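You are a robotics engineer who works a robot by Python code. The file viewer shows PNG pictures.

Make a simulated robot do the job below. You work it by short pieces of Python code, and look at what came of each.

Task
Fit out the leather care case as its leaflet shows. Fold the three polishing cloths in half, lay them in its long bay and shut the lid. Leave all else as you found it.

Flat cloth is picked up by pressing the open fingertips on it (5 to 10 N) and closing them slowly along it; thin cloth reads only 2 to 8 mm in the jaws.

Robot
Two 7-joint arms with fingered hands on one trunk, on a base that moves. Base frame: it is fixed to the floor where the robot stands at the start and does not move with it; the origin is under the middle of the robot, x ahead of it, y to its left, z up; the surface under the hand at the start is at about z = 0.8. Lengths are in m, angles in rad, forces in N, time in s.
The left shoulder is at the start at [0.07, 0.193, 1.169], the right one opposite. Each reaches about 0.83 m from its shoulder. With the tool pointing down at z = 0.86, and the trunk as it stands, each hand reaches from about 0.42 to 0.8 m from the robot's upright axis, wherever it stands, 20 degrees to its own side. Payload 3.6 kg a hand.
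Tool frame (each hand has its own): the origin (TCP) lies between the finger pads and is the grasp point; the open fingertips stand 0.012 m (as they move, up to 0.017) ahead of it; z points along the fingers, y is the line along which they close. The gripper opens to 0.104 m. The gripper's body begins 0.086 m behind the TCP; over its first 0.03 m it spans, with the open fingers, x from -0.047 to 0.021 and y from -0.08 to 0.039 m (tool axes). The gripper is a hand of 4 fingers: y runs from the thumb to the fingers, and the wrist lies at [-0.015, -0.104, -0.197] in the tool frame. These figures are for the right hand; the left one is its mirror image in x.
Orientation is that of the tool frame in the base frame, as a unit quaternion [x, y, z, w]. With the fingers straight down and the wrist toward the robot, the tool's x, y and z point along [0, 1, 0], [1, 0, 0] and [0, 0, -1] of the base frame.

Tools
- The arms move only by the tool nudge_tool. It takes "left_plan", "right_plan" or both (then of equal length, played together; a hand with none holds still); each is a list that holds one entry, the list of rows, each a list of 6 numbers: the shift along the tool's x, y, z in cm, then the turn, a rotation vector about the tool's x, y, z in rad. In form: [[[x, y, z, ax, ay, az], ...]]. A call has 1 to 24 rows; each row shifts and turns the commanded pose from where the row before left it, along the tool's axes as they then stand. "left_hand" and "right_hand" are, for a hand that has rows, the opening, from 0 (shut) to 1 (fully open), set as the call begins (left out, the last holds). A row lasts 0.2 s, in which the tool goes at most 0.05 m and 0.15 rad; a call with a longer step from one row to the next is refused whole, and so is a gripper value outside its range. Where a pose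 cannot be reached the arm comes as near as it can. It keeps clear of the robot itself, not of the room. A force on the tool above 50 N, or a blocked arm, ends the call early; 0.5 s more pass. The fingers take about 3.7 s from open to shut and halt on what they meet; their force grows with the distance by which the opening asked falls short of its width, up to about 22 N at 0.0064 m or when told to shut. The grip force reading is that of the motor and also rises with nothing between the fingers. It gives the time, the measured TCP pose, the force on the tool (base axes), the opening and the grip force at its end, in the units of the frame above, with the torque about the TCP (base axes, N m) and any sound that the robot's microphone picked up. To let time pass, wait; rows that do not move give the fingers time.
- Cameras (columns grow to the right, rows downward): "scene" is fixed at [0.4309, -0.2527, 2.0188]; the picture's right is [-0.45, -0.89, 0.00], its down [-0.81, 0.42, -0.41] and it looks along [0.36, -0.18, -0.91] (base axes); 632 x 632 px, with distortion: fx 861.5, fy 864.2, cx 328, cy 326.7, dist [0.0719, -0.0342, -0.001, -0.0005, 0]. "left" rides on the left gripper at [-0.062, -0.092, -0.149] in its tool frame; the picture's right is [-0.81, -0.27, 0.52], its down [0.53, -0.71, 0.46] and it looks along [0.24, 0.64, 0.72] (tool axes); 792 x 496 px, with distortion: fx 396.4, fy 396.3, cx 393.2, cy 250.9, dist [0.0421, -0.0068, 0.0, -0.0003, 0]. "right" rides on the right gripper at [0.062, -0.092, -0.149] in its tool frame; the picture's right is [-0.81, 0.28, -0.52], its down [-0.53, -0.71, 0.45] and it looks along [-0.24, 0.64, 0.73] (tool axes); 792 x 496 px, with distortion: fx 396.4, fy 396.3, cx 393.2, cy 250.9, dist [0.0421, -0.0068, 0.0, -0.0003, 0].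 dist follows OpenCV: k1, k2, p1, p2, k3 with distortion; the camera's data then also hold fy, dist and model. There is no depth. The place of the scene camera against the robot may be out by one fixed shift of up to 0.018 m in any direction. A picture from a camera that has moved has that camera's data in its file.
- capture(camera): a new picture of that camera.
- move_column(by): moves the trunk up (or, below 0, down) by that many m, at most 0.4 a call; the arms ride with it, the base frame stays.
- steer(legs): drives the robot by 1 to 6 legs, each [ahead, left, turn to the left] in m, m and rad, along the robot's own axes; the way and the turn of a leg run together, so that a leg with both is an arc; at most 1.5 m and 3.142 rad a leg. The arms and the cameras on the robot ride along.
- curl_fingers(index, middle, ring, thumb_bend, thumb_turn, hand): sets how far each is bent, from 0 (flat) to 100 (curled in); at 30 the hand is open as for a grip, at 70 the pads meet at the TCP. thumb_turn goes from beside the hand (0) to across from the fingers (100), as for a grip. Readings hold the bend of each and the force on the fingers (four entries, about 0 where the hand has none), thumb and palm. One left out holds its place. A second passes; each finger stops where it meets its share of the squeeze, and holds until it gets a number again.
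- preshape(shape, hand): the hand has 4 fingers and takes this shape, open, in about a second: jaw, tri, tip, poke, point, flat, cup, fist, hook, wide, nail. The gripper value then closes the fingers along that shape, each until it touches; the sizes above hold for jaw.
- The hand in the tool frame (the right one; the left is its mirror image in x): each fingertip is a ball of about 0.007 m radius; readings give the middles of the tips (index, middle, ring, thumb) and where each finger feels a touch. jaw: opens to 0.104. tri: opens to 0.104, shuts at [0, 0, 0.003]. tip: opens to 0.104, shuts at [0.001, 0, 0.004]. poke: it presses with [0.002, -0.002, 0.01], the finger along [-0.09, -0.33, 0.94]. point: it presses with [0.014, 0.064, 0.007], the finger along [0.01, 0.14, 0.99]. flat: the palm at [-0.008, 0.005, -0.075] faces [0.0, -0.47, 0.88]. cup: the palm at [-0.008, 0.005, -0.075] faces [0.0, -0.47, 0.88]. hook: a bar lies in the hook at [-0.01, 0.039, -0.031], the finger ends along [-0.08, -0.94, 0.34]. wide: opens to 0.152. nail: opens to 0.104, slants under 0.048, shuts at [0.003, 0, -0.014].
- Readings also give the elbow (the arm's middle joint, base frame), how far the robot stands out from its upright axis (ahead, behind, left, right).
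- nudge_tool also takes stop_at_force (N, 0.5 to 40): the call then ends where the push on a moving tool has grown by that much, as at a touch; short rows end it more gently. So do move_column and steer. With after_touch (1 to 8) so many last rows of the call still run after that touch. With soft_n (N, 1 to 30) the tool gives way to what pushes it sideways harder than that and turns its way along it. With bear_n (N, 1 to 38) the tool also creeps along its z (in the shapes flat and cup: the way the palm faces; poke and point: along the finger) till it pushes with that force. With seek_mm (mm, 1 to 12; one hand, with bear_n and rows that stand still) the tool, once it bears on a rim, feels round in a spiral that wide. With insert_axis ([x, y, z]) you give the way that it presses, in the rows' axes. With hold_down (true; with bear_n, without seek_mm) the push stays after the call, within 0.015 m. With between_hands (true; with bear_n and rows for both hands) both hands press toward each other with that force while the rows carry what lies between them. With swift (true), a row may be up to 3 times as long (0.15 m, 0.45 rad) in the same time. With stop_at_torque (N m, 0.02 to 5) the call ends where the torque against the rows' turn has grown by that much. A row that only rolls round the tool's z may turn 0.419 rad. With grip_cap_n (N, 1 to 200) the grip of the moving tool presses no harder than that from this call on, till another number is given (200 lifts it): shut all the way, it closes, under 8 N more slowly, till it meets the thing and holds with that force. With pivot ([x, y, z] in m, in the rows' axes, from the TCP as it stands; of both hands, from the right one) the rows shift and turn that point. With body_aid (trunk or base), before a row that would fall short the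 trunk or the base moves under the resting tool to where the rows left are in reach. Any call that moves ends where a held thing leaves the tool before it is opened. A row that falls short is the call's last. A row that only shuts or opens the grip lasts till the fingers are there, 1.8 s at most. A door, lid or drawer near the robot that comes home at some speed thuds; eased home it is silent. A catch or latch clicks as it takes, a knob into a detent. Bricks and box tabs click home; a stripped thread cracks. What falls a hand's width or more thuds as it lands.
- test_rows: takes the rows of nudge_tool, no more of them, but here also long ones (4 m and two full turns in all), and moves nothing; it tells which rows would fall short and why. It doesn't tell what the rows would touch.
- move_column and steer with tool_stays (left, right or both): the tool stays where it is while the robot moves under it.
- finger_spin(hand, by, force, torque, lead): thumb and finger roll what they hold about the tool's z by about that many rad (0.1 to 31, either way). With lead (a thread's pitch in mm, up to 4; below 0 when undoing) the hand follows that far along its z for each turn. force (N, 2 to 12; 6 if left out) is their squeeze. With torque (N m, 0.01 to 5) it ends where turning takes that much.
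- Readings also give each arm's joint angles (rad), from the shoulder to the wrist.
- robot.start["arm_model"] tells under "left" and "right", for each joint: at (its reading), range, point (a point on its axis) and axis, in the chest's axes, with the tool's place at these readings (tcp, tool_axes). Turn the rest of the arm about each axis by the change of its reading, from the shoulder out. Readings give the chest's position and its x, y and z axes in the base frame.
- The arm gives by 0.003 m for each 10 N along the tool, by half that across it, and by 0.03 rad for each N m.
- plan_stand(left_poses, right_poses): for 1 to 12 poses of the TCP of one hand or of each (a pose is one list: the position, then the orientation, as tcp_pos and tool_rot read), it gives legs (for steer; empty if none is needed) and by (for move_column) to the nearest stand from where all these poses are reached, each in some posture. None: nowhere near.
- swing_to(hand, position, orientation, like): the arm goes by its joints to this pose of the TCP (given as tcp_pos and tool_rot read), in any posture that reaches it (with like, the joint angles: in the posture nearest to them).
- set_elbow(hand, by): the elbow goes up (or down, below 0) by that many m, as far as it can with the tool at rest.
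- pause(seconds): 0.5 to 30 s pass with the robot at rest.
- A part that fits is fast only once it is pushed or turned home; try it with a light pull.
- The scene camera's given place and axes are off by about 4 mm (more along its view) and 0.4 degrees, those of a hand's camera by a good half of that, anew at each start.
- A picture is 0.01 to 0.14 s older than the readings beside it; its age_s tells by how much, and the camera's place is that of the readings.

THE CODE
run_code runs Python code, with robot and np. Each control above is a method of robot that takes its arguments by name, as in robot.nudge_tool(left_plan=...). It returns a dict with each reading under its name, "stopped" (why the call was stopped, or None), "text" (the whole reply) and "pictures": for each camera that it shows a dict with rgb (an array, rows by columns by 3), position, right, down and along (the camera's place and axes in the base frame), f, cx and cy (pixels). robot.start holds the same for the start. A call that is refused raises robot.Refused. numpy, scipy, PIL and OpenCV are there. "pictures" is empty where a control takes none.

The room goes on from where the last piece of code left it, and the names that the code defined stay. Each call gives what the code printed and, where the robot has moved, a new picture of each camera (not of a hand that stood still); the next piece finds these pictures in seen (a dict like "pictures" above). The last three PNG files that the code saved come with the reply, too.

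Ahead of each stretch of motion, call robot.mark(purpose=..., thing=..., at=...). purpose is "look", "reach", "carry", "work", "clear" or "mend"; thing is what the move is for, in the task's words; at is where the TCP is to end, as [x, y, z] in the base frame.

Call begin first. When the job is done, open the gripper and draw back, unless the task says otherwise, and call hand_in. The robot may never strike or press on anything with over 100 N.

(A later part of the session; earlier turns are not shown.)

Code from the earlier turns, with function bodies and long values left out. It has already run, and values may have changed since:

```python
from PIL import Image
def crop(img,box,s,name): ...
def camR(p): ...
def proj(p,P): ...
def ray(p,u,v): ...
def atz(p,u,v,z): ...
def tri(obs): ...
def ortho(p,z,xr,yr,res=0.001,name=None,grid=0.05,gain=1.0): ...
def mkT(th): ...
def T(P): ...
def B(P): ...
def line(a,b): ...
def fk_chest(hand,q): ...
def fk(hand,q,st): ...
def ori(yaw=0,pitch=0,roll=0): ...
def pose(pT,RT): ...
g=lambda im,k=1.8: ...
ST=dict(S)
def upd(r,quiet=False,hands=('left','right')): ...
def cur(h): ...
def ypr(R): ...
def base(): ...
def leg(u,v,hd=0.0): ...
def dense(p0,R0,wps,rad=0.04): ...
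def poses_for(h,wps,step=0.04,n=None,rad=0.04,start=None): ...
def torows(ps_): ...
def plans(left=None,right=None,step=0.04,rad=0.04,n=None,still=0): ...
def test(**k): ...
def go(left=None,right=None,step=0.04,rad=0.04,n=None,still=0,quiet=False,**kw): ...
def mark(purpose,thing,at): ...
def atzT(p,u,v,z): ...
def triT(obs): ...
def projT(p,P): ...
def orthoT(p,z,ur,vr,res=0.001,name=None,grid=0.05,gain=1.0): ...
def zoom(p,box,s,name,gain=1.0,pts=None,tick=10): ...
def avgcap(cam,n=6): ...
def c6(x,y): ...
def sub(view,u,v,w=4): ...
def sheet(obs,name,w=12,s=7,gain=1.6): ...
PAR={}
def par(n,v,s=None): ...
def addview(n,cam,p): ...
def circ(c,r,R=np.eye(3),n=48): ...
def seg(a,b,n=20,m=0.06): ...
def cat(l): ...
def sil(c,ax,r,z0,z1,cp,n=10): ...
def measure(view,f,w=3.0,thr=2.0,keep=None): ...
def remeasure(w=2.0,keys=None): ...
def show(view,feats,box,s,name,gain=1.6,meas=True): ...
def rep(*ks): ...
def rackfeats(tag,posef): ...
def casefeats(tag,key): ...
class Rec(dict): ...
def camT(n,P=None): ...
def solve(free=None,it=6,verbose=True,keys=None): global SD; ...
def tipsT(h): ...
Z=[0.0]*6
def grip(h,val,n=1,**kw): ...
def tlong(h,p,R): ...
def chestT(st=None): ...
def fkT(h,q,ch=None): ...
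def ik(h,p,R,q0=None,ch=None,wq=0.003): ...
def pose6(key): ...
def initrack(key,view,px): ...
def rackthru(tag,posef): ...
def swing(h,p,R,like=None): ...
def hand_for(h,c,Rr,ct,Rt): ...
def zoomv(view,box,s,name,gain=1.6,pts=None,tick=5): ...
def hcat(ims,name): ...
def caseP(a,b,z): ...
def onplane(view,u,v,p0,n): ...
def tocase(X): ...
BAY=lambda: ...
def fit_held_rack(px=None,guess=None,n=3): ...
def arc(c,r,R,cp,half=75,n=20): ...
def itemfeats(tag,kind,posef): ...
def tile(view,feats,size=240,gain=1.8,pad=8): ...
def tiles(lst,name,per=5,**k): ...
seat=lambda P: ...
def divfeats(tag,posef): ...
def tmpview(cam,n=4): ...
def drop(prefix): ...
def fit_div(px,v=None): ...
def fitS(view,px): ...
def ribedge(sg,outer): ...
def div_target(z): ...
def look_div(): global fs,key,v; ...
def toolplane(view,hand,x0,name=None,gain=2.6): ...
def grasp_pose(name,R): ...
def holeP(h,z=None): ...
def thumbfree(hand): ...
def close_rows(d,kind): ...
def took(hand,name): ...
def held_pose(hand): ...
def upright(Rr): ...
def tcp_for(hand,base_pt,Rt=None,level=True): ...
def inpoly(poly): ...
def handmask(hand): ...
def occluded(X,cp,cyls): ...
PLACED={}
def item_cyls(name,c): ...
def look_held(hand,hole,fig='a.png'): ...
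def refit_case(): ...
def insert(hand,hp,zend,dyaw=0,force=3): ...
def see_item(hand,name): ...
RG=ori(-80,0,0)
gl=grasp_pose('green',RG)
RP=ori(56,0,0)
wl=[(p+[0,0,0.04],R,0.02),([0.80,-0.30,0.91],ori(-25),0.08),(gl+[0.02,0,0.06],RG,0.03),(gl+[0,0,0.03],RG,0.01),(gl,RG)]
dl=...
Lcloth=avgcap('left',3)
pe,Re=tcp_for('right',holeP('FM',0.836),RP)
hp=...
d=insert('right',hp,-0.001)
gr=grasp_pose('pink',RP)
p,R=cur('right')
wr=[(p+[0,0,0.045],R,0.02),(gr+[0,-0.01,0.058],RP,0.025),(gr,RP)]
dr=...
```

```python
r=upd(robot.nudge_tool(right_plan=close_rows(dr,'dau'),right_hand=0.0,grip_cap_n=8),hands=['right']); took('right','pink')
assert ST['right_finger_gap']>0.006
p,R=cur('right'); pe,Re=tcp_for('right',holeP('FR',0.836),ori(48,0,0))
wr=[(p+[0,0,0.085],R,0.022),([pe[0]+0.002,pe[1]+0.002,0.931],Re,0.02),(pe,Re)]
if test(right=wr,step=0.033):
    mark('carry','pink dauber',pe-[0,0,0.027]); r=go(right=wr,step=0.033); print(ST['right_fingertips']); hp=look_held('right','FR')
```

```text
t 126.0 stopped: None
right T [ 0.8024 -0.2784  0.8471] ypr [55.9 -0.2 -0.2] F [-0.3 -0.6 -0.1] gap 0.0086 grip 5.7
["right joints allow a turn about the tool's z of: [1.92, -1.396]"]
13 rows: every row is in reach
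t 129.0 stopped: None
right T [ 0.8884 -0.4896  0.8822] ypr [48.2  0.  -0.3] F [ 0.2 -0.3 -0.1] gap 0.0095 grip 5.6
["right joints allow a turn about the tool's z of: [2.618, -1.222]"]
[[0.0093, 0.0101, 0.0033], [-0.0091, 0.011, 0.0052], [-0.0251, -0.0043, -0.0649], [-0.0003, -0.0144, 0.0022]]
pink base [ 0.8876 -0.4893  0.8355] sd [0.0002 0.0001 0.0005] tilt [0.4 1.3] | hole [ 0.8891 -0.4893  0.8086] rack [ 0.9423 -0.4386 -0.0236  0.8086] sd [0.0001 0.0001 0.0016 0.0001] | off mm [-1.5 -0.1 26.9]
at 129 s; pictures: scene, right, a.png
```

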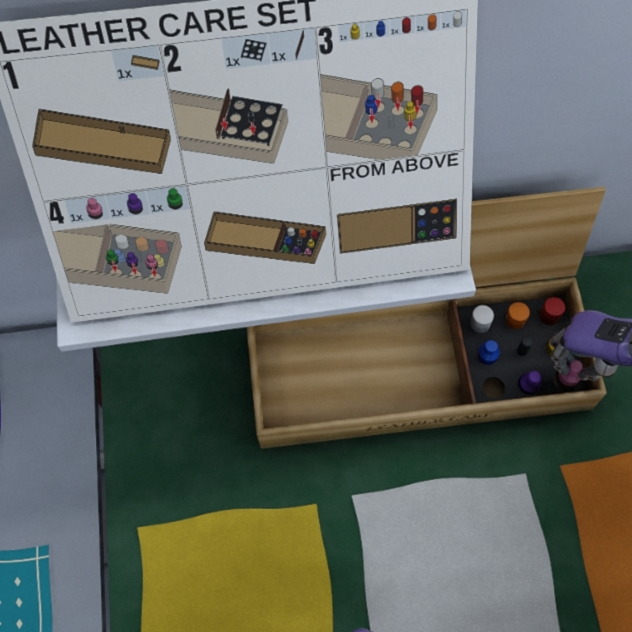

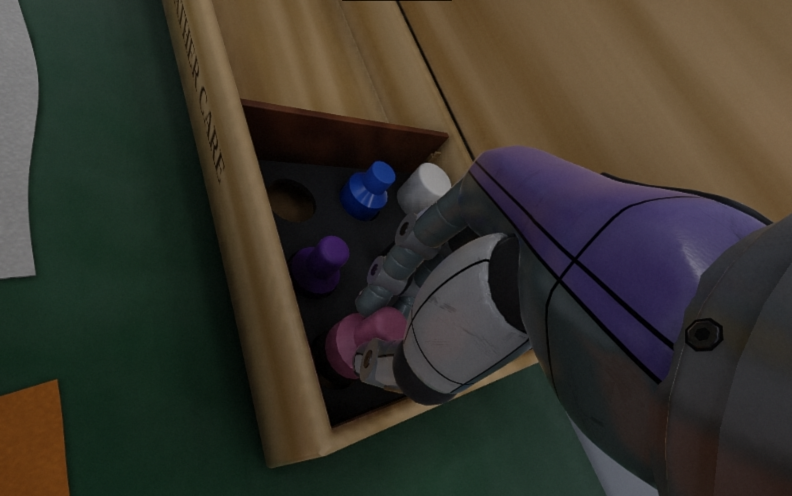

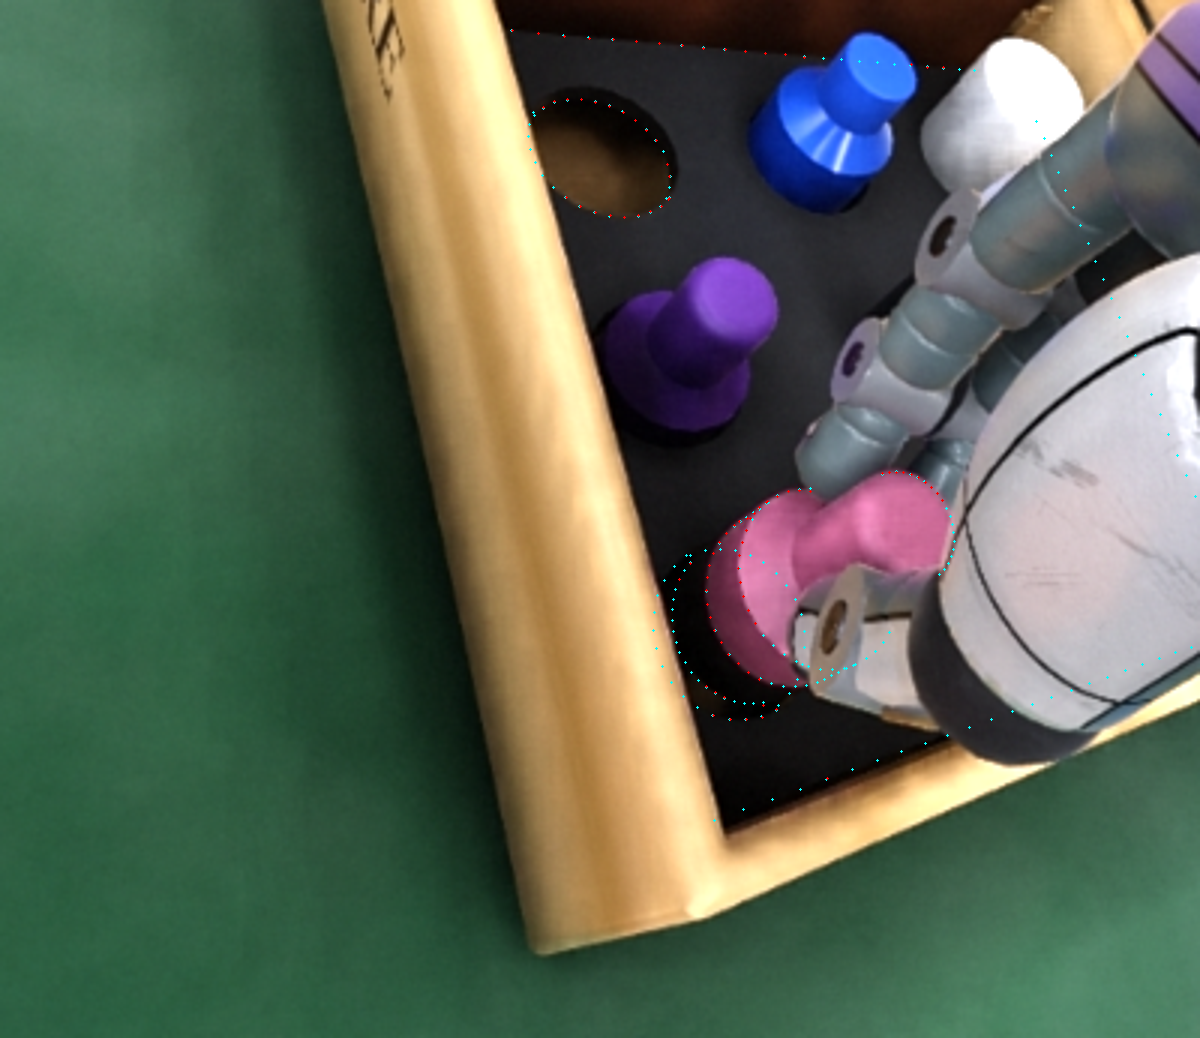

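```python
d=insert('right',hp,0.002)
assert d[2]<0.005
mark('clear','pink dauber',[0.73,-0.66,0.92]); r=grip('right',0.21); PLACED['pink']='FR'
p,R=cur('right')
wr=[(p+[0,0,0.042],R,0.02),([0.80,-0.60,0.915],ori(20),0.05),([0.73,-0.66,0.915],ori(0))]
p,R=cur('left'); pe,Re=tcp_for('left',holeP('FL',0.836),ori(-50,0,0))
wl=[(p+[0.005,0,0.06],R,0.03),([0.80,-0.32,0.932],Re,0.05),([pe[0]+0.002,pe[1]-0.002,0.931],Re,0.02),(pe,Re)]
if test(left=wl,right=wr):
    mark('carry','green dauber',pe-[0,0,0.027]); r=go(left=wl,right=wr); print(ST['left_fingertips']); hp=look_held('left','FL')
```

```text
t 131.1 stopped: None
right T [ 0.8888 -0.4886  0.8582] ypr [48.2  0.7 -1.4] F [-0.2 -0.2  0. ] gap 0.0095 grip 5.6
["right joints allow a turn about the tool's z of: [2.793, -1.222]"]
base from hole bottom mm [-0.   0.7  2.9]
t 132.4 stopped: None
right T [ 0.8887 -0.4886  0.8581] ypr [48.2  0.7 -1.4] F [-0.2 -0.2  0.1] gap 0.0211 grip 0.0
["right joints allow a turn about the tool's z of: [2.793, -1.222]"]
[[0.0089, 0.0182, 0.0043], [-0.0092, 0.0188, 0.0034], [-0.0249, -0.0064, -0.0575], [-0.0008, -0.0186, 0.0036]] [0.0, 0.0, 0.1, 0.1, 0.0, 0.0]
15 rows: every row is in reach
t 135.8 stopped: None
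left T [ 0.8917 -0.3846  0.8822] ypr [-50.1  -0.2   0.3] F [-0.   0.1  0. ] gap 0.0092 grip 8.4
right T [ 0.7298 -0.6596  0.9152] ypr [-0.2  0.2  0. ] F [ 0.2  0.1 -0.4] gap 0.0213 grip 0.1
["left joints allow a turn about the tool's z of: [1.047, -2.443]", "right joints allow a turn about the tool's z of: [2.269, -3.84]"]
[[-0.0089, 0.0132, 0.0021], [0.0094, 0.0104, 0.0037], [0.0244, -0.0048, -0.0656], [0.0008, -0.0126, 0.0031]]
green base [ 0.8916 -0.3874  0.8353] sd [0.0002 0.0001 0.0004] tilt [-1.   0.5] | hole [ 0.8917 -0.3852  0.8086] rack [ 0.9425 -0.4383 -0.0216  0.8086] sd [0.0002 0.0001 0.002  0.0002] | off mm [-0.2 -2.2 26.7]
at 136 s; pictures: scene, right, left, a.png
```

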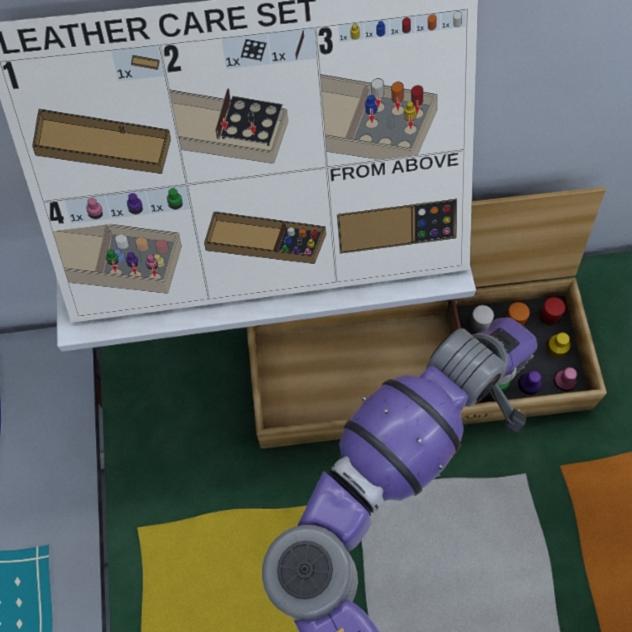

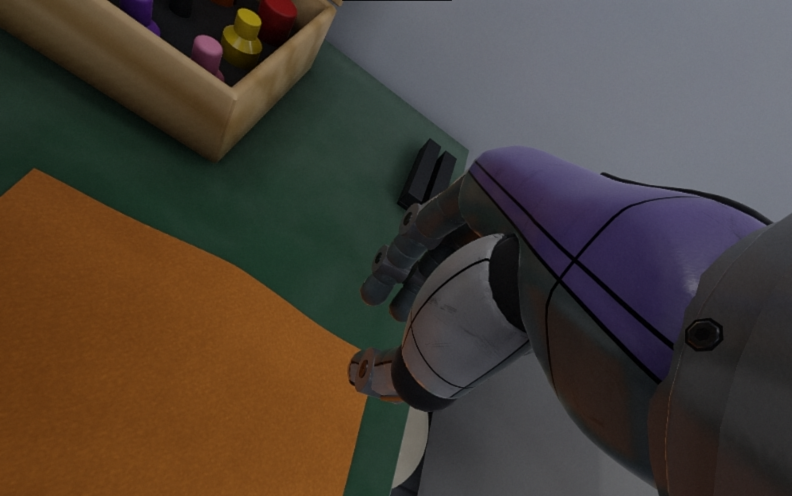

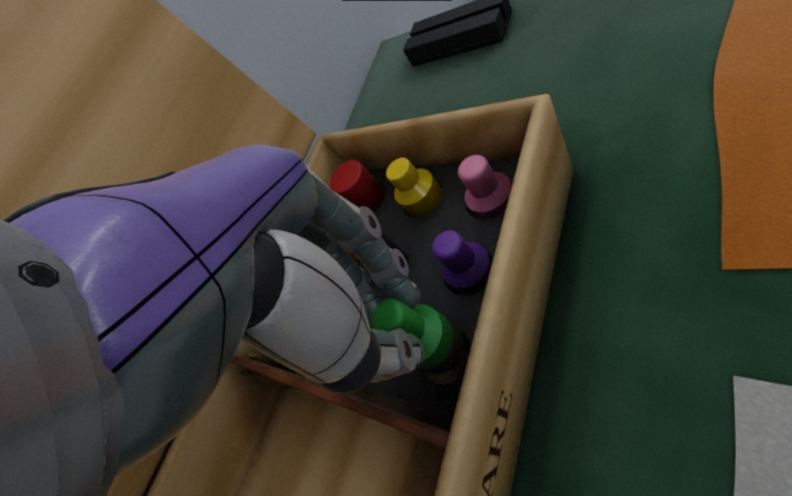

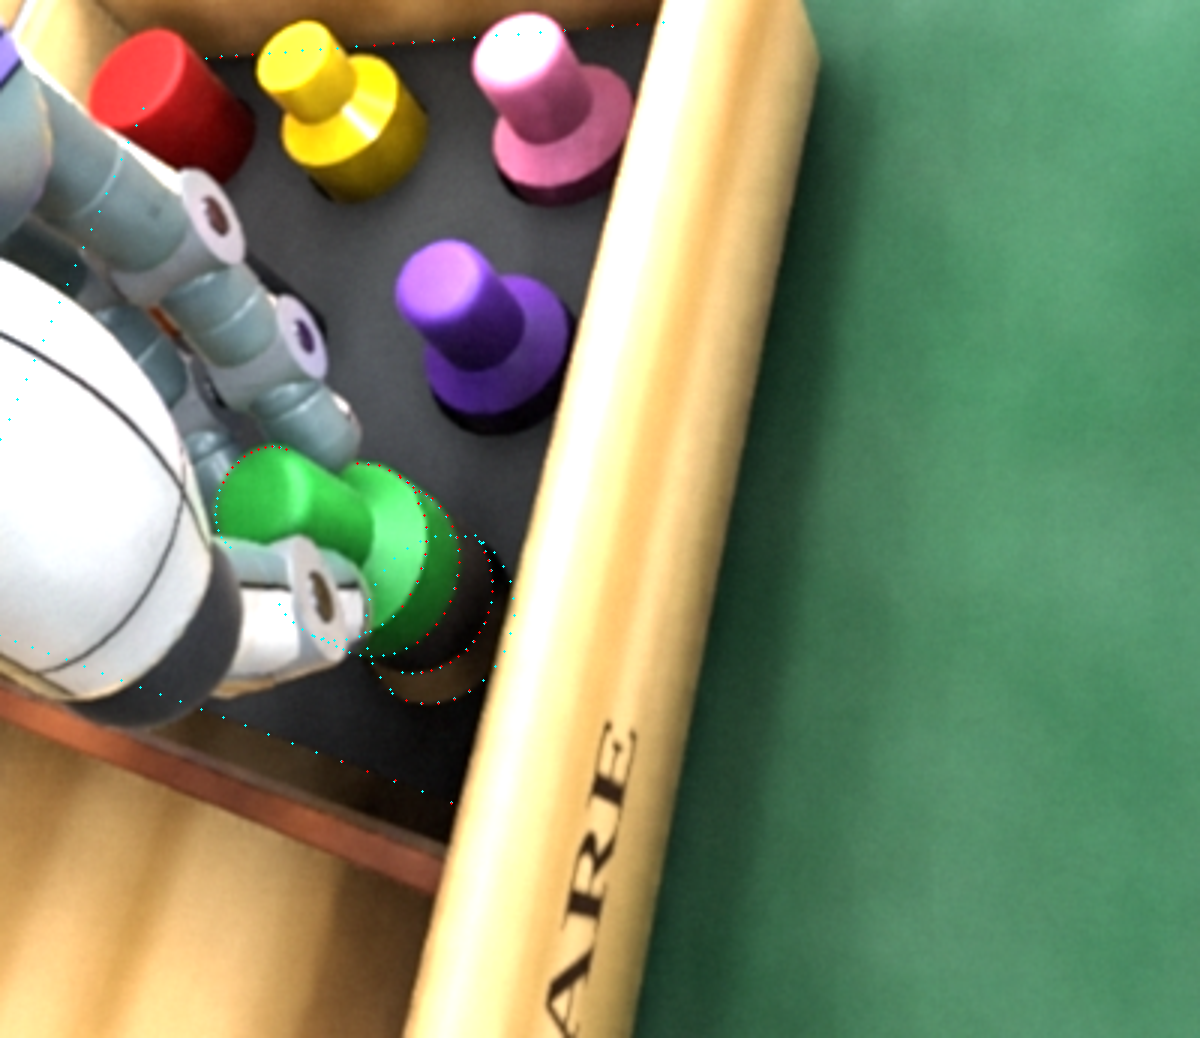

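```python
d=insert('left',hp,-0.0005)
assert d[2]<0.004
r=grip('left',0.22); PLACED['green']='FL'
addview('Lc','left',Lcloth)
def orthoV(view,z,ur,vr,res=0.001,name=None,grid=0.05,gain=1.6): return ortho(camT(view),z,ur,vr,res,name,grid,gain)
for vv in ('R0','L0','R1','Lc','R3','Sa'):
    if 'v_'+vv not in PAR and vv[0]!='S': par('v_'+vv,np.zeros(6))
ims=[orthoV(vv,0.802,(0.47,0.82),(-0.76,0.19),0.0008) for vv in('R0','R1','Lc')]
Image.fromarray(np.vstack(ims)).save('a.png')
ims=[orthoV(vv,0.802,(0.47,0.82),(-0.76,0.19),0.0008) for vv in('L0','R3','Sa')]
Image.fromarray(np.vstack(ims)).save('b.png')
```

```text
t 138.0 stopped: None
left T [ 0.8914 -0.3829  0.8549] ypr [-50.1  -0.5   1.2] F [0.  0.  0.4] gap 0.0092 grip 7.7
["left joints allow a turn about the tool's z of: [1.047, -2.443]"]
base from hole bottom mm [-0.   0.2 -0.7]
t 139.5 stopped: None
left T [ 0.8914 -0.383   0.8551] ypr [-50.1  -0.5   1.4] F [0.1 0.  0.1] gap 0.0219 grip 0.1
["left joints allow a turn about the tool's z of: [1.047, -2.443]"]
[[-0.0086, 0.0181, 0.0042], [0.0093, 0.0185, 0.0038], [0.0253, -0.0063, -0.056], [0.0004, -0.0201, 0.0035]] [0.0, 0.0, 0.0, 0.0, 0.1, 0.0]
at 140 s; pictures: scene, left, a.png, b.png
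```

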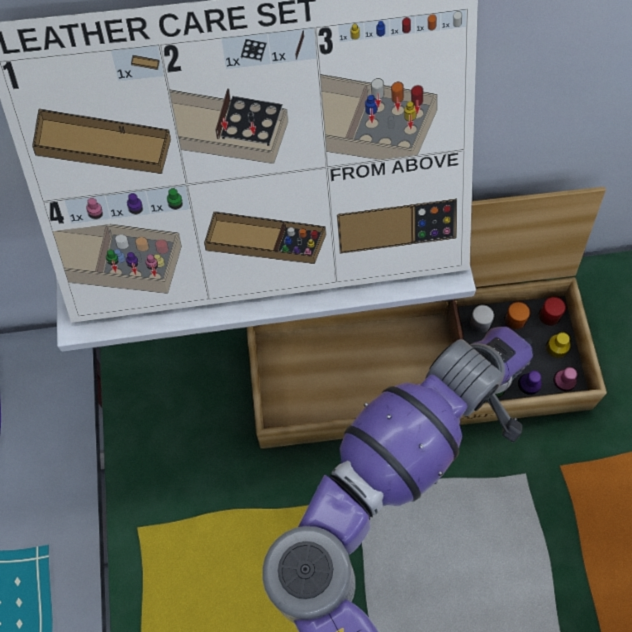

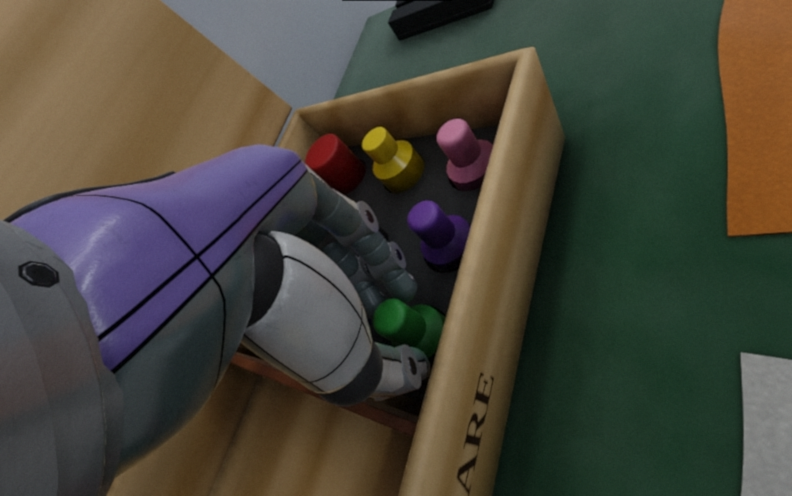

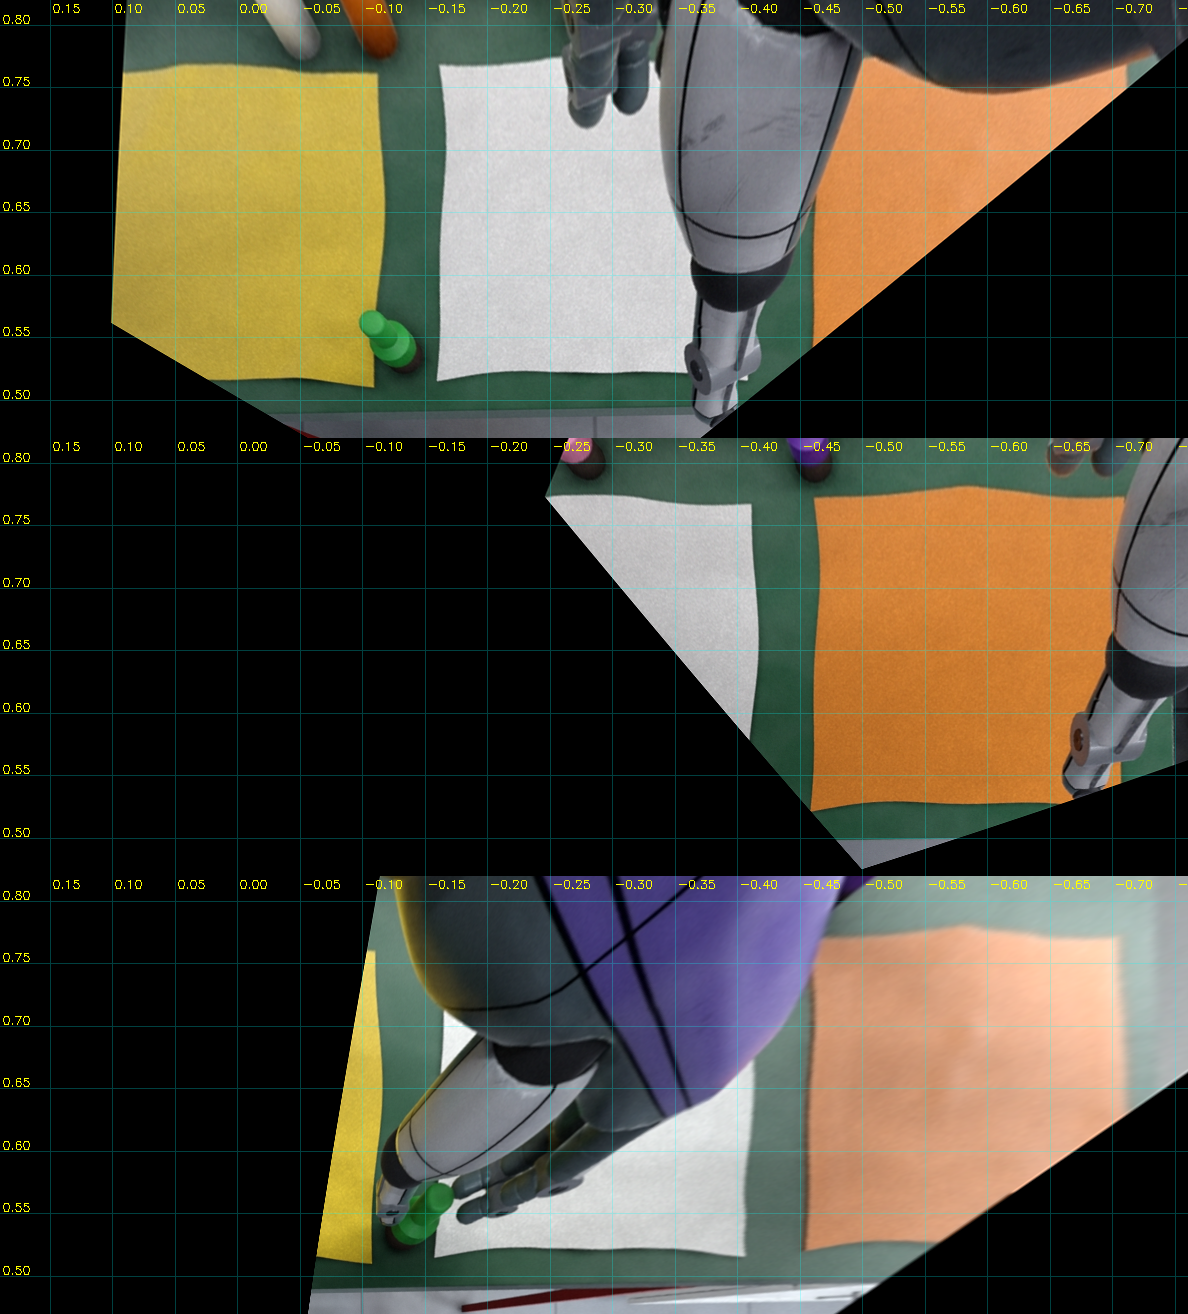

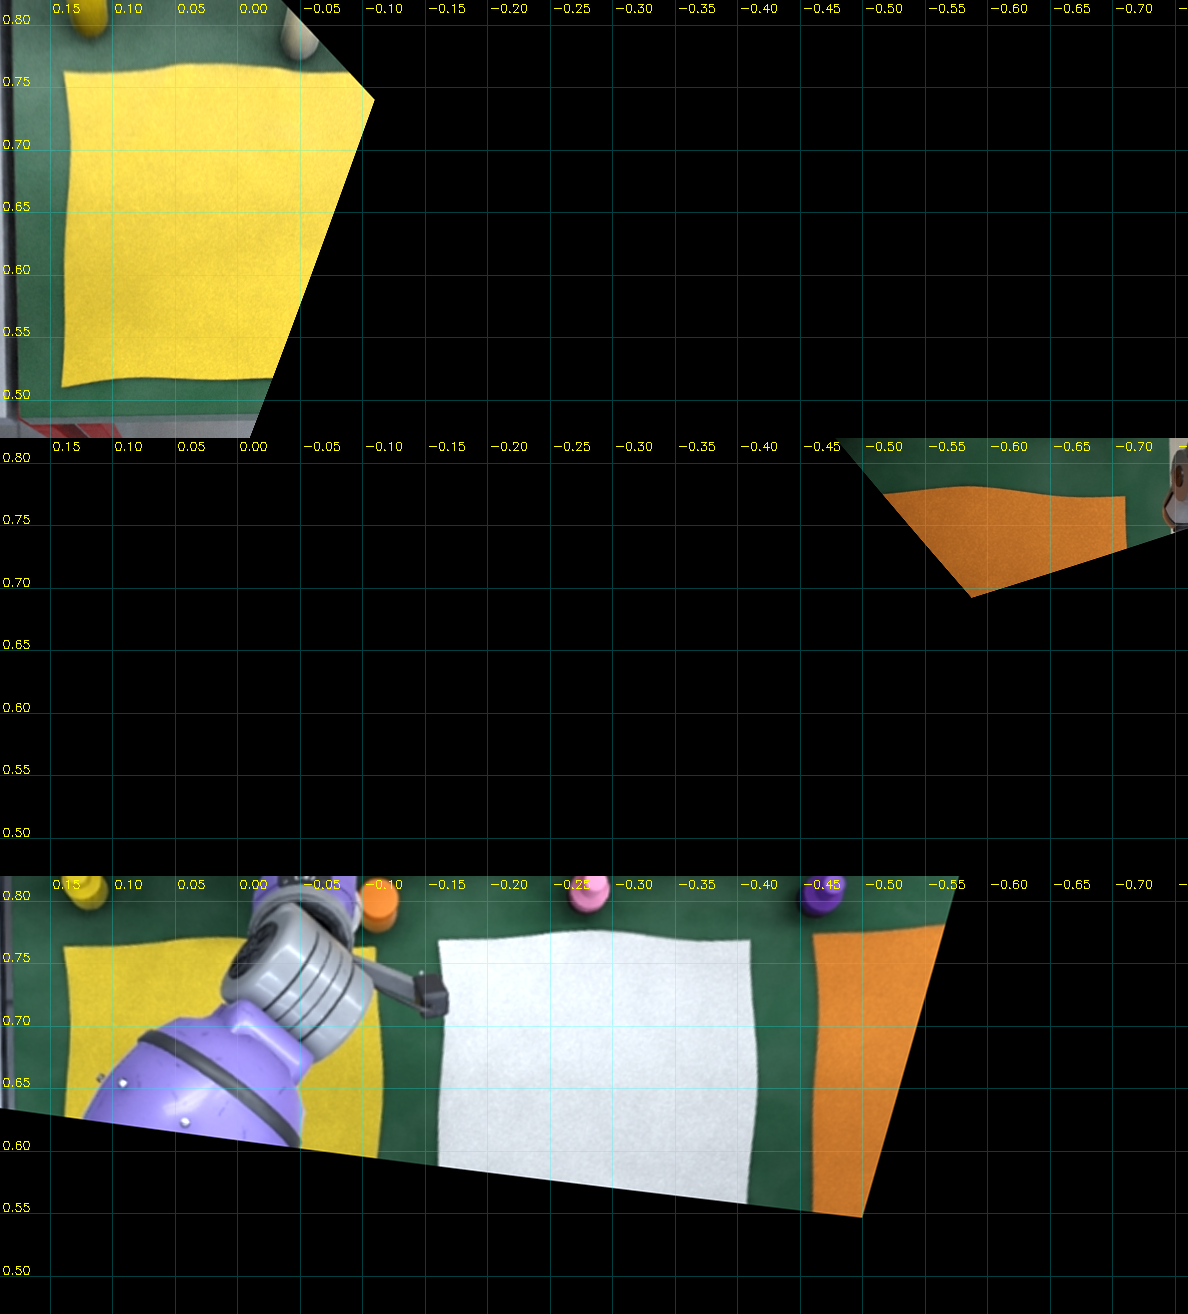

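```python
zoomv('Lc',(330,0,600,260),3.5,'a.png',1.6,tick=10)
for q_ in((455,102),(415,2),(517,237)):
    print(q_,[onplane('Lc',*q_,np.array([0,0,z_]),np.array([0,0,1.])).round(2).tolist() for z_ in(0,0.4,0.7)])
CL=dict(orange=(0.649,-0.585),white=(0.643,-0.286),yellow=(0.638,0.014))
c0,C0=chestT(); u0,v0,_=base(); HS=0.097; BAYV=caseP(0,0.0898,0)[1]; print('bay middle v',BAYV,'front/back inner',caseP(-0.084,0.09,0),caseP(0.084,0.09,0))
def chk(ub,vb,u,vc,z,pitch):
    ch=(c0+[ub-u0,vb-v0,0],C0); o=[]
    for h,s in(('left',1),('right',-1)):
        q,e=ik(h,np.array([u,vc+s*HS,z]),ori(0,pitch),[2.0,0.9,-1.4,1.8,0.9,-1.2,1.0],ch); o.append((h,q.round(2).tolist(),round(e,4),fkT(h,q,ch)[2][3].round(2).tolist()))
    print((ub,vb,u,vc,z,pitch)); [print('   ',x) for x in o]
chk(0.18,-0.47,0.649,-0.585,0.813,1.5); chk(0.18,-0.24,0.643,-0.286,0.813,1.5); chk(0.18,-0.10,0.638,0.014,0.813,1.5)
chk(0.18,-0.24,0.985,BAYV,0.83,25); chk(0.18,-0.10,0.985,BAYV,0.83,25); chk(0.18,-0.47,0.649,-0.585,0.94,10)
```

```text
(455, 102) [[0.58, -1.41, 0.0], [0.53, -0.86, 0.4], [0.49, -0.45, 0.7]]
(415, 2) [[0.59, -2.33, 0.0], [0.54, -1.41, 0.4], [0.5, -0.72, 0.7]]
(517, 237) [[0.55, -0.71, 0.0], [0.51, -0.45, 0.4], [0.48, -0.25, 0.7]]
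bay middle v -0.19494961035611902 front/back inner [ 0.8599 -0.1943  0.8001] [ 1.0279 -0.1952  0.8001]
(0.18, -0.47, 0.649, -0.585, 0.813, 1.5)
    ('left', [1.88, 0.39, -1.52, 2.13, 0.64, -1.73, 1.63], 0.0001, [0.55, -0.18, 0.99])
    ('right', [1.84, 1.23, -1.48, 2.37, 0.71, -1.25, 1.27], 0.0, [0.39, -0.95, 1.03])
(0.18, -0.24, 0.643, -0.286, 0.813, 1.5)
    ('left', [1.86, 0.63, -1.5, 2.29, 0.63, -1.67, 1.57], 0.0001, [0.52, 0.11, 0.99])
    ('right', [1.84, 0.99, -1.48, 2.39, 0.65, -1.47, 1.43], 0.0001, [0.45, -0.68, 1.01])
(0.18, -0.1, 0.638, 0.014, 0.813, 1.5)
    ('left', [1.84, 1.24, -1.48, 2.4, 0.69, -1.27, 1.29], 0.0, [0.39, 0.38, 1.03])
    ('right', [1.87, 0.4, -1.52, 2.17, 0.63, -1.77, 1.65], 0.0001, [0.55, -0.39, 0.99])
(0.18, -0.24, 0.985, np.float64(-0.19494961035611902), 0.83, 25)
    ('left', [1.9, 0.42, -1.44, 1.02, 0.45, -0.69, 1.08], 0.0001, [0.55, 0.05, 1.0])
    ('right', [1.93, 0.22, -1.49, 0.92, 0.4, -0.77, 1.19], 0.0001, [0.57, -0.47, 1.0])
(0.18, -0.1, 0.985, np.float64(-0.19494961035611902), 0.83, 25)
    ('left', [1.95, 0.06, -1.53, 0.77, 0.4, -0.77, 1.22], 0.0002, [0.57, 0.08, 1.01])
    ('right', [1.9, 0.52, -1.42, 1.04, 0.52, -0.62, 1.0], 0.0001, [0.54, -0.42, 1.0])
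(0.18, -0.47, 0.649, -0.585, 0.94, 10)
    ('left', [2.15, 0.36, -1.4, 2.23, 0.84, -1.88, 1.68], 0.0001, [0.57, -0.19, 1.07])
    ('right', [2.09, 1.28, -1.3, 2.46, 0.96, -1.41, 1.2], 0.0046, [0.39, -0.95, 1.07])
at 140 s; pictures: a.png
```

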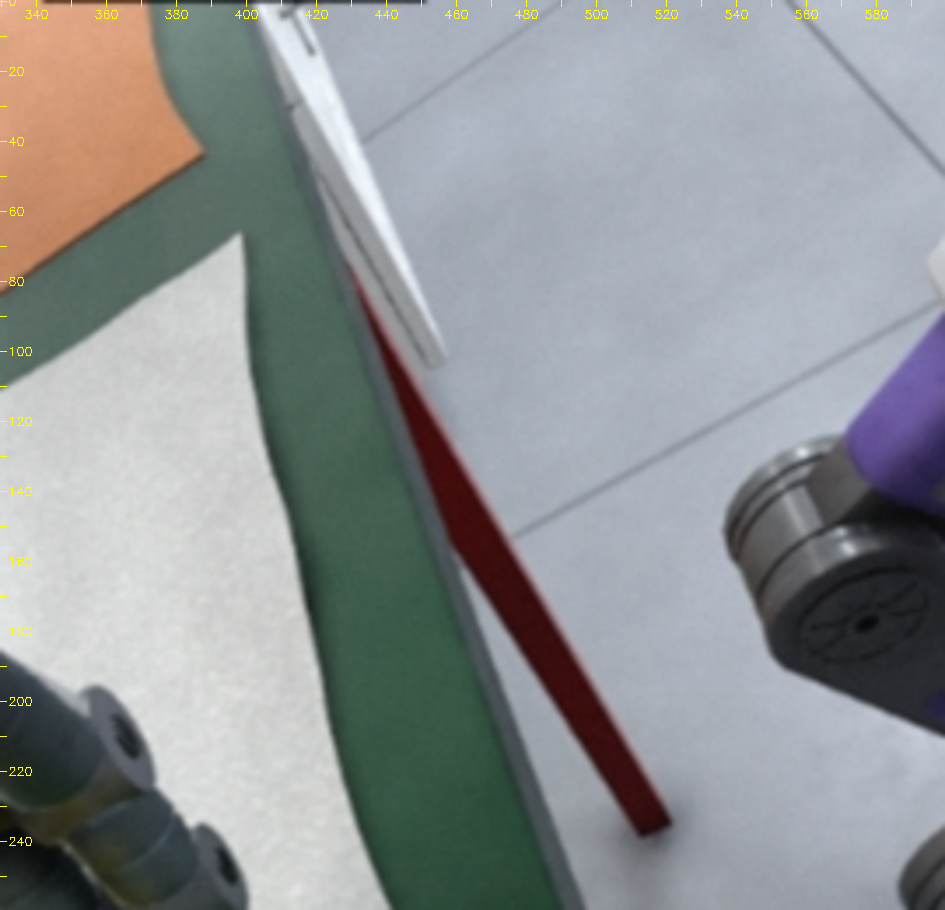

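```python
p,R=cur('left')
wl=[(p+[0,0,0.042],R,0.02),([0.81,-0.39,0.915],ori(-20),0.05),([0.743,-0.418,0.915],ori(0,1.5))]
if test(left=wl):
    mark('clear','green dauber',wl[-1][0]); r=go(left=wl,step=0.04)
    mark('reach','orange cloth',[0.649,-0.488,0.915]); r=upd(robot.steer(legs=[leg(0.165,-0.48)])); print(base())
```

```text
11 rows: every row is in reach
t 142.2 stopped: None
left T [ 0.7432 -0.4174  0.9162] ypr [ 0.1  1.6 -0.1] F [ 0.   0.  -0.1] gap 0.0219 grip 0.0
["left joints allow a turn about the tool's z of: [4.189, -2.094]"]
t 143.8 stopped: None
left T [ 0.6492 -0.4888  0.916 ] ypr [-0.4  1.6 -0.1] F [-0.1  0.1 -0.2] gap 0.0219 grip 0.1
right T [ 0.6342 -0.7305  0.9154] ypr [-0.6  0.1 -0.1] F [ 0.1 -0.3  0. ] gap 0.0213 grip 0.1
(np.float64(0.1655785084614898), np.float64(-0.47714412658615885), np.float64(-0.003934149601134085))
at 144 s; pictures: scene, right, left
```

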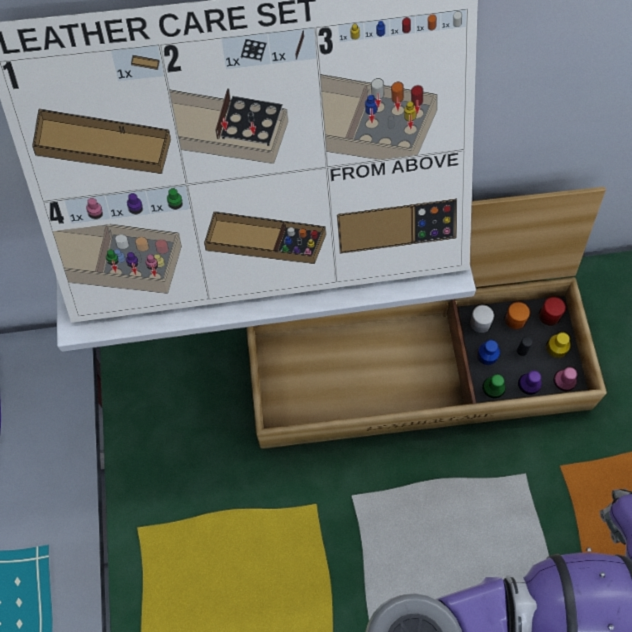

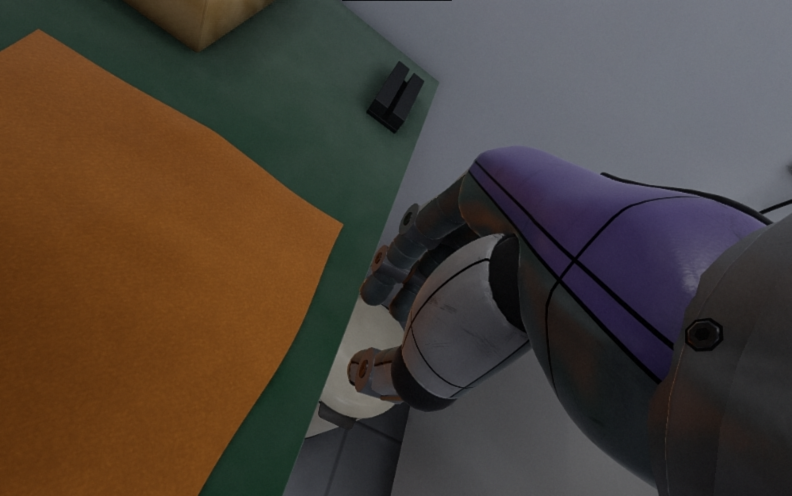

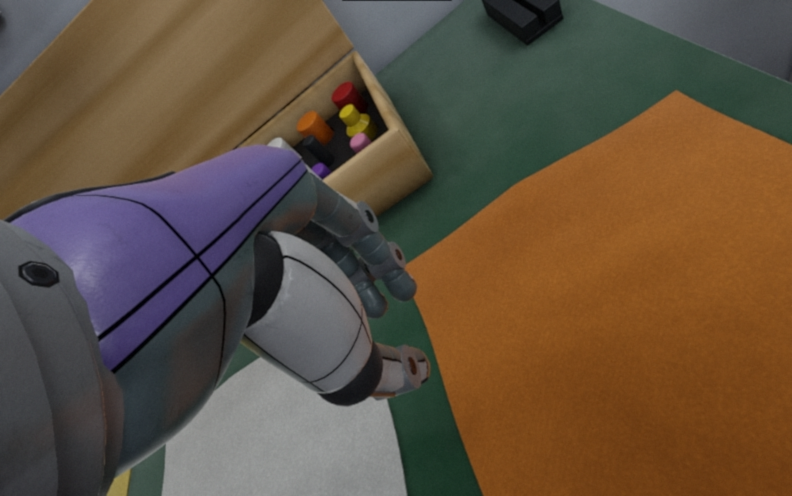

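```python
def both(u,vc,z,pitch,hs=HS,rad=None):
    e=() if rad is None else (rad,)
    return (np.array([u,vc+hs,z]),ori(0,pitch))+e,(np.array([u,vc-hs,z]),ori(0,pitch))+e
def path2(lst,**k):
    ws=[both(*x) for x in lst]; return dict(left=[w[0] for w in ws],right=[w[1] for w in ws])
uc,vc=0.6495,-0.585
w=path2([(uc,vc,0.85,1.3),(uc,vc,0.817,1.3)])
if test(**w,step=0.025):
    mark('reach','orange cloth',[uc,vc+HS,0.813]); r=go(**w,step=0.025,left_hand=0.45,right_hand=0.45)
    r=upd(robot.nudge_tool(left_plan=[[Z]*5],right_plan=[[Z]*5],bear_n=6)); print(ST['left_finger forces'],ST['right_finger forces'],ST['left_fingertips'],ST['right_fingertips'])
```

```text
7 rows: every row is in reach
t 145.5 stopped: None
left T [ 0.6497 -0.488   0.817 ] ypr [-0.1  1.3  0.1] F [ 0.2 -0.2 -0.1] gap 0.0432 grip 0.1
right T [ 0.6494 -0.6815  0.8162] ypr [-0.2  1.  -0.1] F [ 0.1 -0.4 -0.4] gap 0.0437 grip 0.0
["left joints allow a turn about the tool's z of: [4.189, -1.571]", "right joints allow a turn about the tool's z of: [1.745, -4.014]"]
t 147.0 stopped: None
left T [ 0.6492 -0.4881  0.8122] ypr [-0.2  1.2 -0. ] F [0.4 0.7 4.6] gap 0.0475 grip 0.2
right T [ 0.6498 -0.6815  0.8126] ypr [-0.2  1.  -0.1] F [-0.3 -1.   6.2] gap 0.0467 grip 0.1
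["left joints allow a turn about the tool's z of: [4.189, -1.571]", "right joints allow a turn about the tool's z of: [1.745, -4.014]"]
[0.0, 0.0, 0.1, 0.0, 0.0, 0.0] [0.0, 0.0, 0.0, 0.1, 0.0, 0.0] [[-0.0086, 0.0305, 0.0045], [0.0082, 0.0301, 0.004], [0.0247, -0.0065, -0.0554], [0.0, -0.031, 0.0021]] [[0.0083, 0.0309, 0.004], [-0.0088, 0.0305, 0.0043], [-0.0249, -0.0073, -0.0561], [-0.0005, -0.0311, 0.0026]]
at 147 s; pictures: scene, right, left
```

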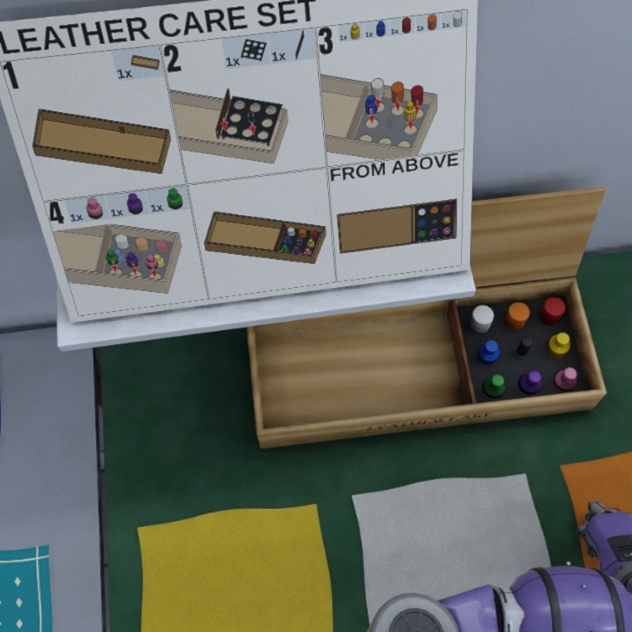

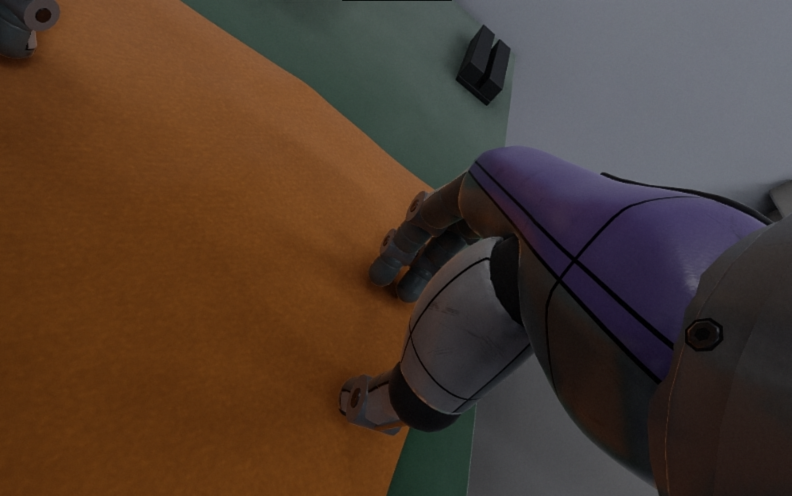

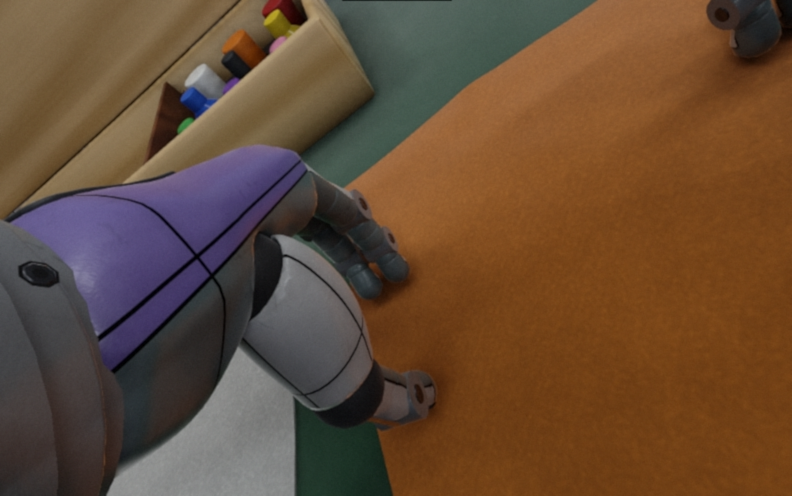

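```python
print(T(ST['left_ft_torque']),T(ST['right_ft_torque']))
mark('work','orange cloth',[uc,vc+HS,0.813])
r=upd(robot.nudge_tool(left_plan=[[Z]*12],right_plan=[[Z]*12],bear_n=6,left_hand=0.0,right_hand=0.0,grip_cap_n=20)); print(ST['left_finger forces'],ST['right_finger forces'],ST['left_fingertips'],ST['right_fingertips'])
```

```text
[ 0.0213  0.1461 -0.01  ] [0.0111 0.1743 0.05  ]
t 149.9 stopped: stopped in row 1 (left hand): the held thing left the tool; the commanded pose is now the measured one
left T [ 0.6491 -0.4876  0.8124] ypr [-0.2  1.1 -0.1] F [-0.9  0.5  5.1] gap 0.0 grip 0.1
right T [ 0.6494 -0.6807  0.813 ] ypr [-0.2  1.2 -0.1] F [0.  0.5 1.7] gap 0.0 grip 19.6
["left joints allow a turn about the tool's z of: [4.189, -1.571]", "right joints allow a turn about the tool's z of: [1.745, -4.014]", 'stopped in row 1 (left hand): the held thing left the tool; the commanded pose is now the measured one']
[0.0, 0.1, 0.0, 0.0, 0.0, 0.1] [0.0, 0.0, 0.0, 0.1, 0.0, 0.0] [[-0.0088, -0.0003, 0.0031], [0.0083, -0.0016, 0.0033], [0.0246, -0.0072, -0.057], [0.0002, -0.0117, 0.0028]] [[0.0061, -0.0073, 0.0007], [-0.0092, -0.0032, 0.0026], [-0.0252, -0.0055, -0.06], [-0.001, -0.0126, 0.0016]]
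at 150 s; pictures: scene, right, left
```

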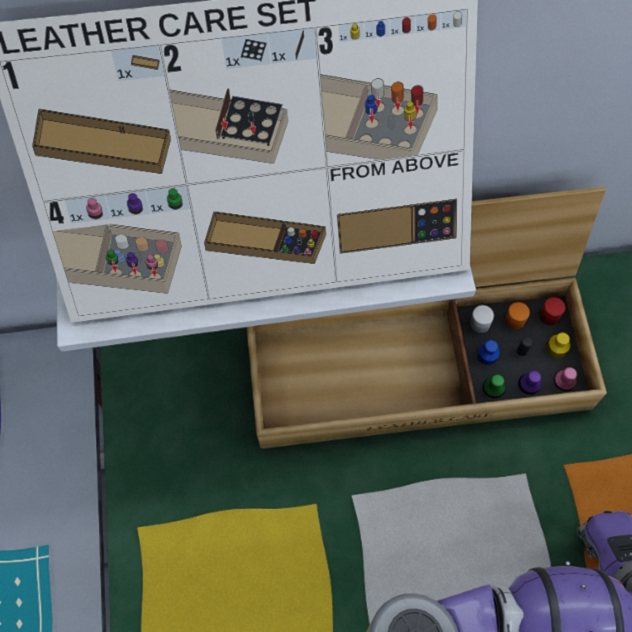

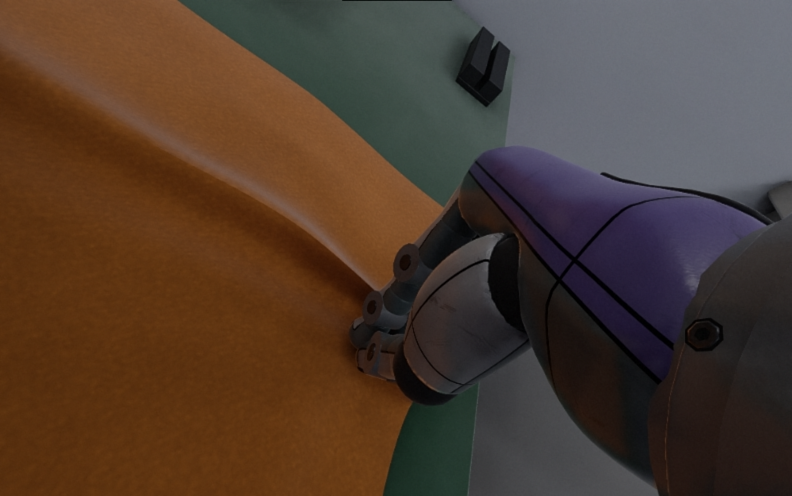

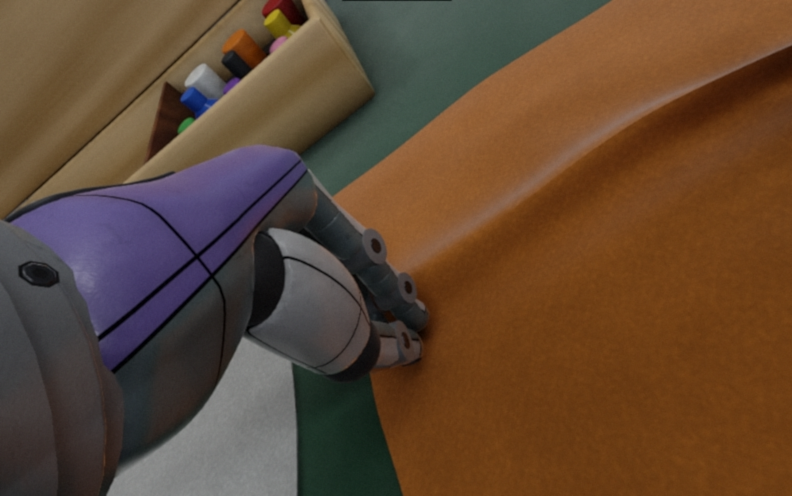

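```python
vl=tmpview('left',4); vr=tmpview('right',4); vs=tmpview('scene',4)
Image.fromarray(np.hstack([orthoV(vv,0.802,(0.50,0.82),(-0.76,-0.42),0.0008,gain=1.9) for vv in(vl,vr,vs)])).save('a.png')
zoomv(vr,(300,220,460,420),5,'b.png',2.6,tick=10); zoomv(vl,(330,220,490,420),5,'c.png',2.2,tick=10)
print(T(ST['left_ft_torque']),T(ST['right_ft_torque']),ST['left_bend'],ST['right_bend'])
print(r['text'])
```

```text
[0.0205 0.0607 0.    ] [-0.0273 -0.0419  0.03  ] [71.0, 72.0, 95.0, 67.0, 100.0] [73.0, 73.0, 98.0, 64.0, 100.0]
t: 149.9
left_tcp_pos: [0.4432, -0.6802, 0.8124]
left_tool_rot: [0.82, 0.572, 0.005, 0.008]
left_force: [-0.7, 0.8, 5.1]
left_ft_torque: [0.04, 0.05, 0.0]
left_finger_gap: 0.0
left_finger_force: 0.1
left_shape: tri
left_bend: [71.0, 72.0, 95.0, 67.0, 100.0]
left_finger forces: [0.0, 0.1, 0.0, 0.0, 0.0, 0.1]
left_fingertips: [[-0.0088, -0.0003, 0.0031], [0.0083, -0.0016, 0.0033], [0.0246, -0.0072, -0.057], [0.0002, -0.0117, 0.0028]]
left_joint angles: [2.066, 0.431, -1.696, 2.107, 0.749, -1.569, 1.726]
left_elbow: [0.453, -0.361, 1.04]
right_tcp_pos: [0.3774, -0.8618, 0.813]
right_tool_rot: [0.82, 0.572, 0.005, 0.009]
right_force: [0.2, 0.5, 1.7]
right_ft_torque: [-0.04, -0.03, 0.03]
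right_finger_gap: 0.0
right_finger_force: 19.6
right_shape: tri
right_bend: [73.0, 73.0, 98.0, 64.0, 100.0]
right_finger forces: [0.0, 0.0, 0.0, 0.1, 0.0, 0.0]
right_fingertips: [[0.0061, -0.0073, 0.0007], [-0.0092, -0.0032, 0.0026], [-0.0252, -0.0055, -0.06], [-0.001, -0.0126, 0.0016]]
right_joint angles: [1.895, 1.152, -1.515, 2.306, 0.726, -1.265, 1.278]
right_elbow: [0.051, -1.025, 1.034]
left joints allow a turn about the tool's z of: [4.189, -1.571]
right joints allow a turn about the tool's z of: [1.745, -4.014]
trunk travel left (down, up): [-0.303, 0.234]
robot x, y, heading: [-0.008, -0.5052, -0.353]
stands out: [0.52, 0.28, 0.36, 0.53]
chest position: [0.0581, -0.5311, 1.0844]
chest axes: [[0.7765, -0.2881, -0.5604], [0.3478, 0.9376, -0.0002], [0.5255, -0.1948, 0.8282]]
stopped in row 1 (left hand): the held thing left the tool; the commanded pose is now the measured one
at 150 s; pictures: a.png, b.png, c.png
```

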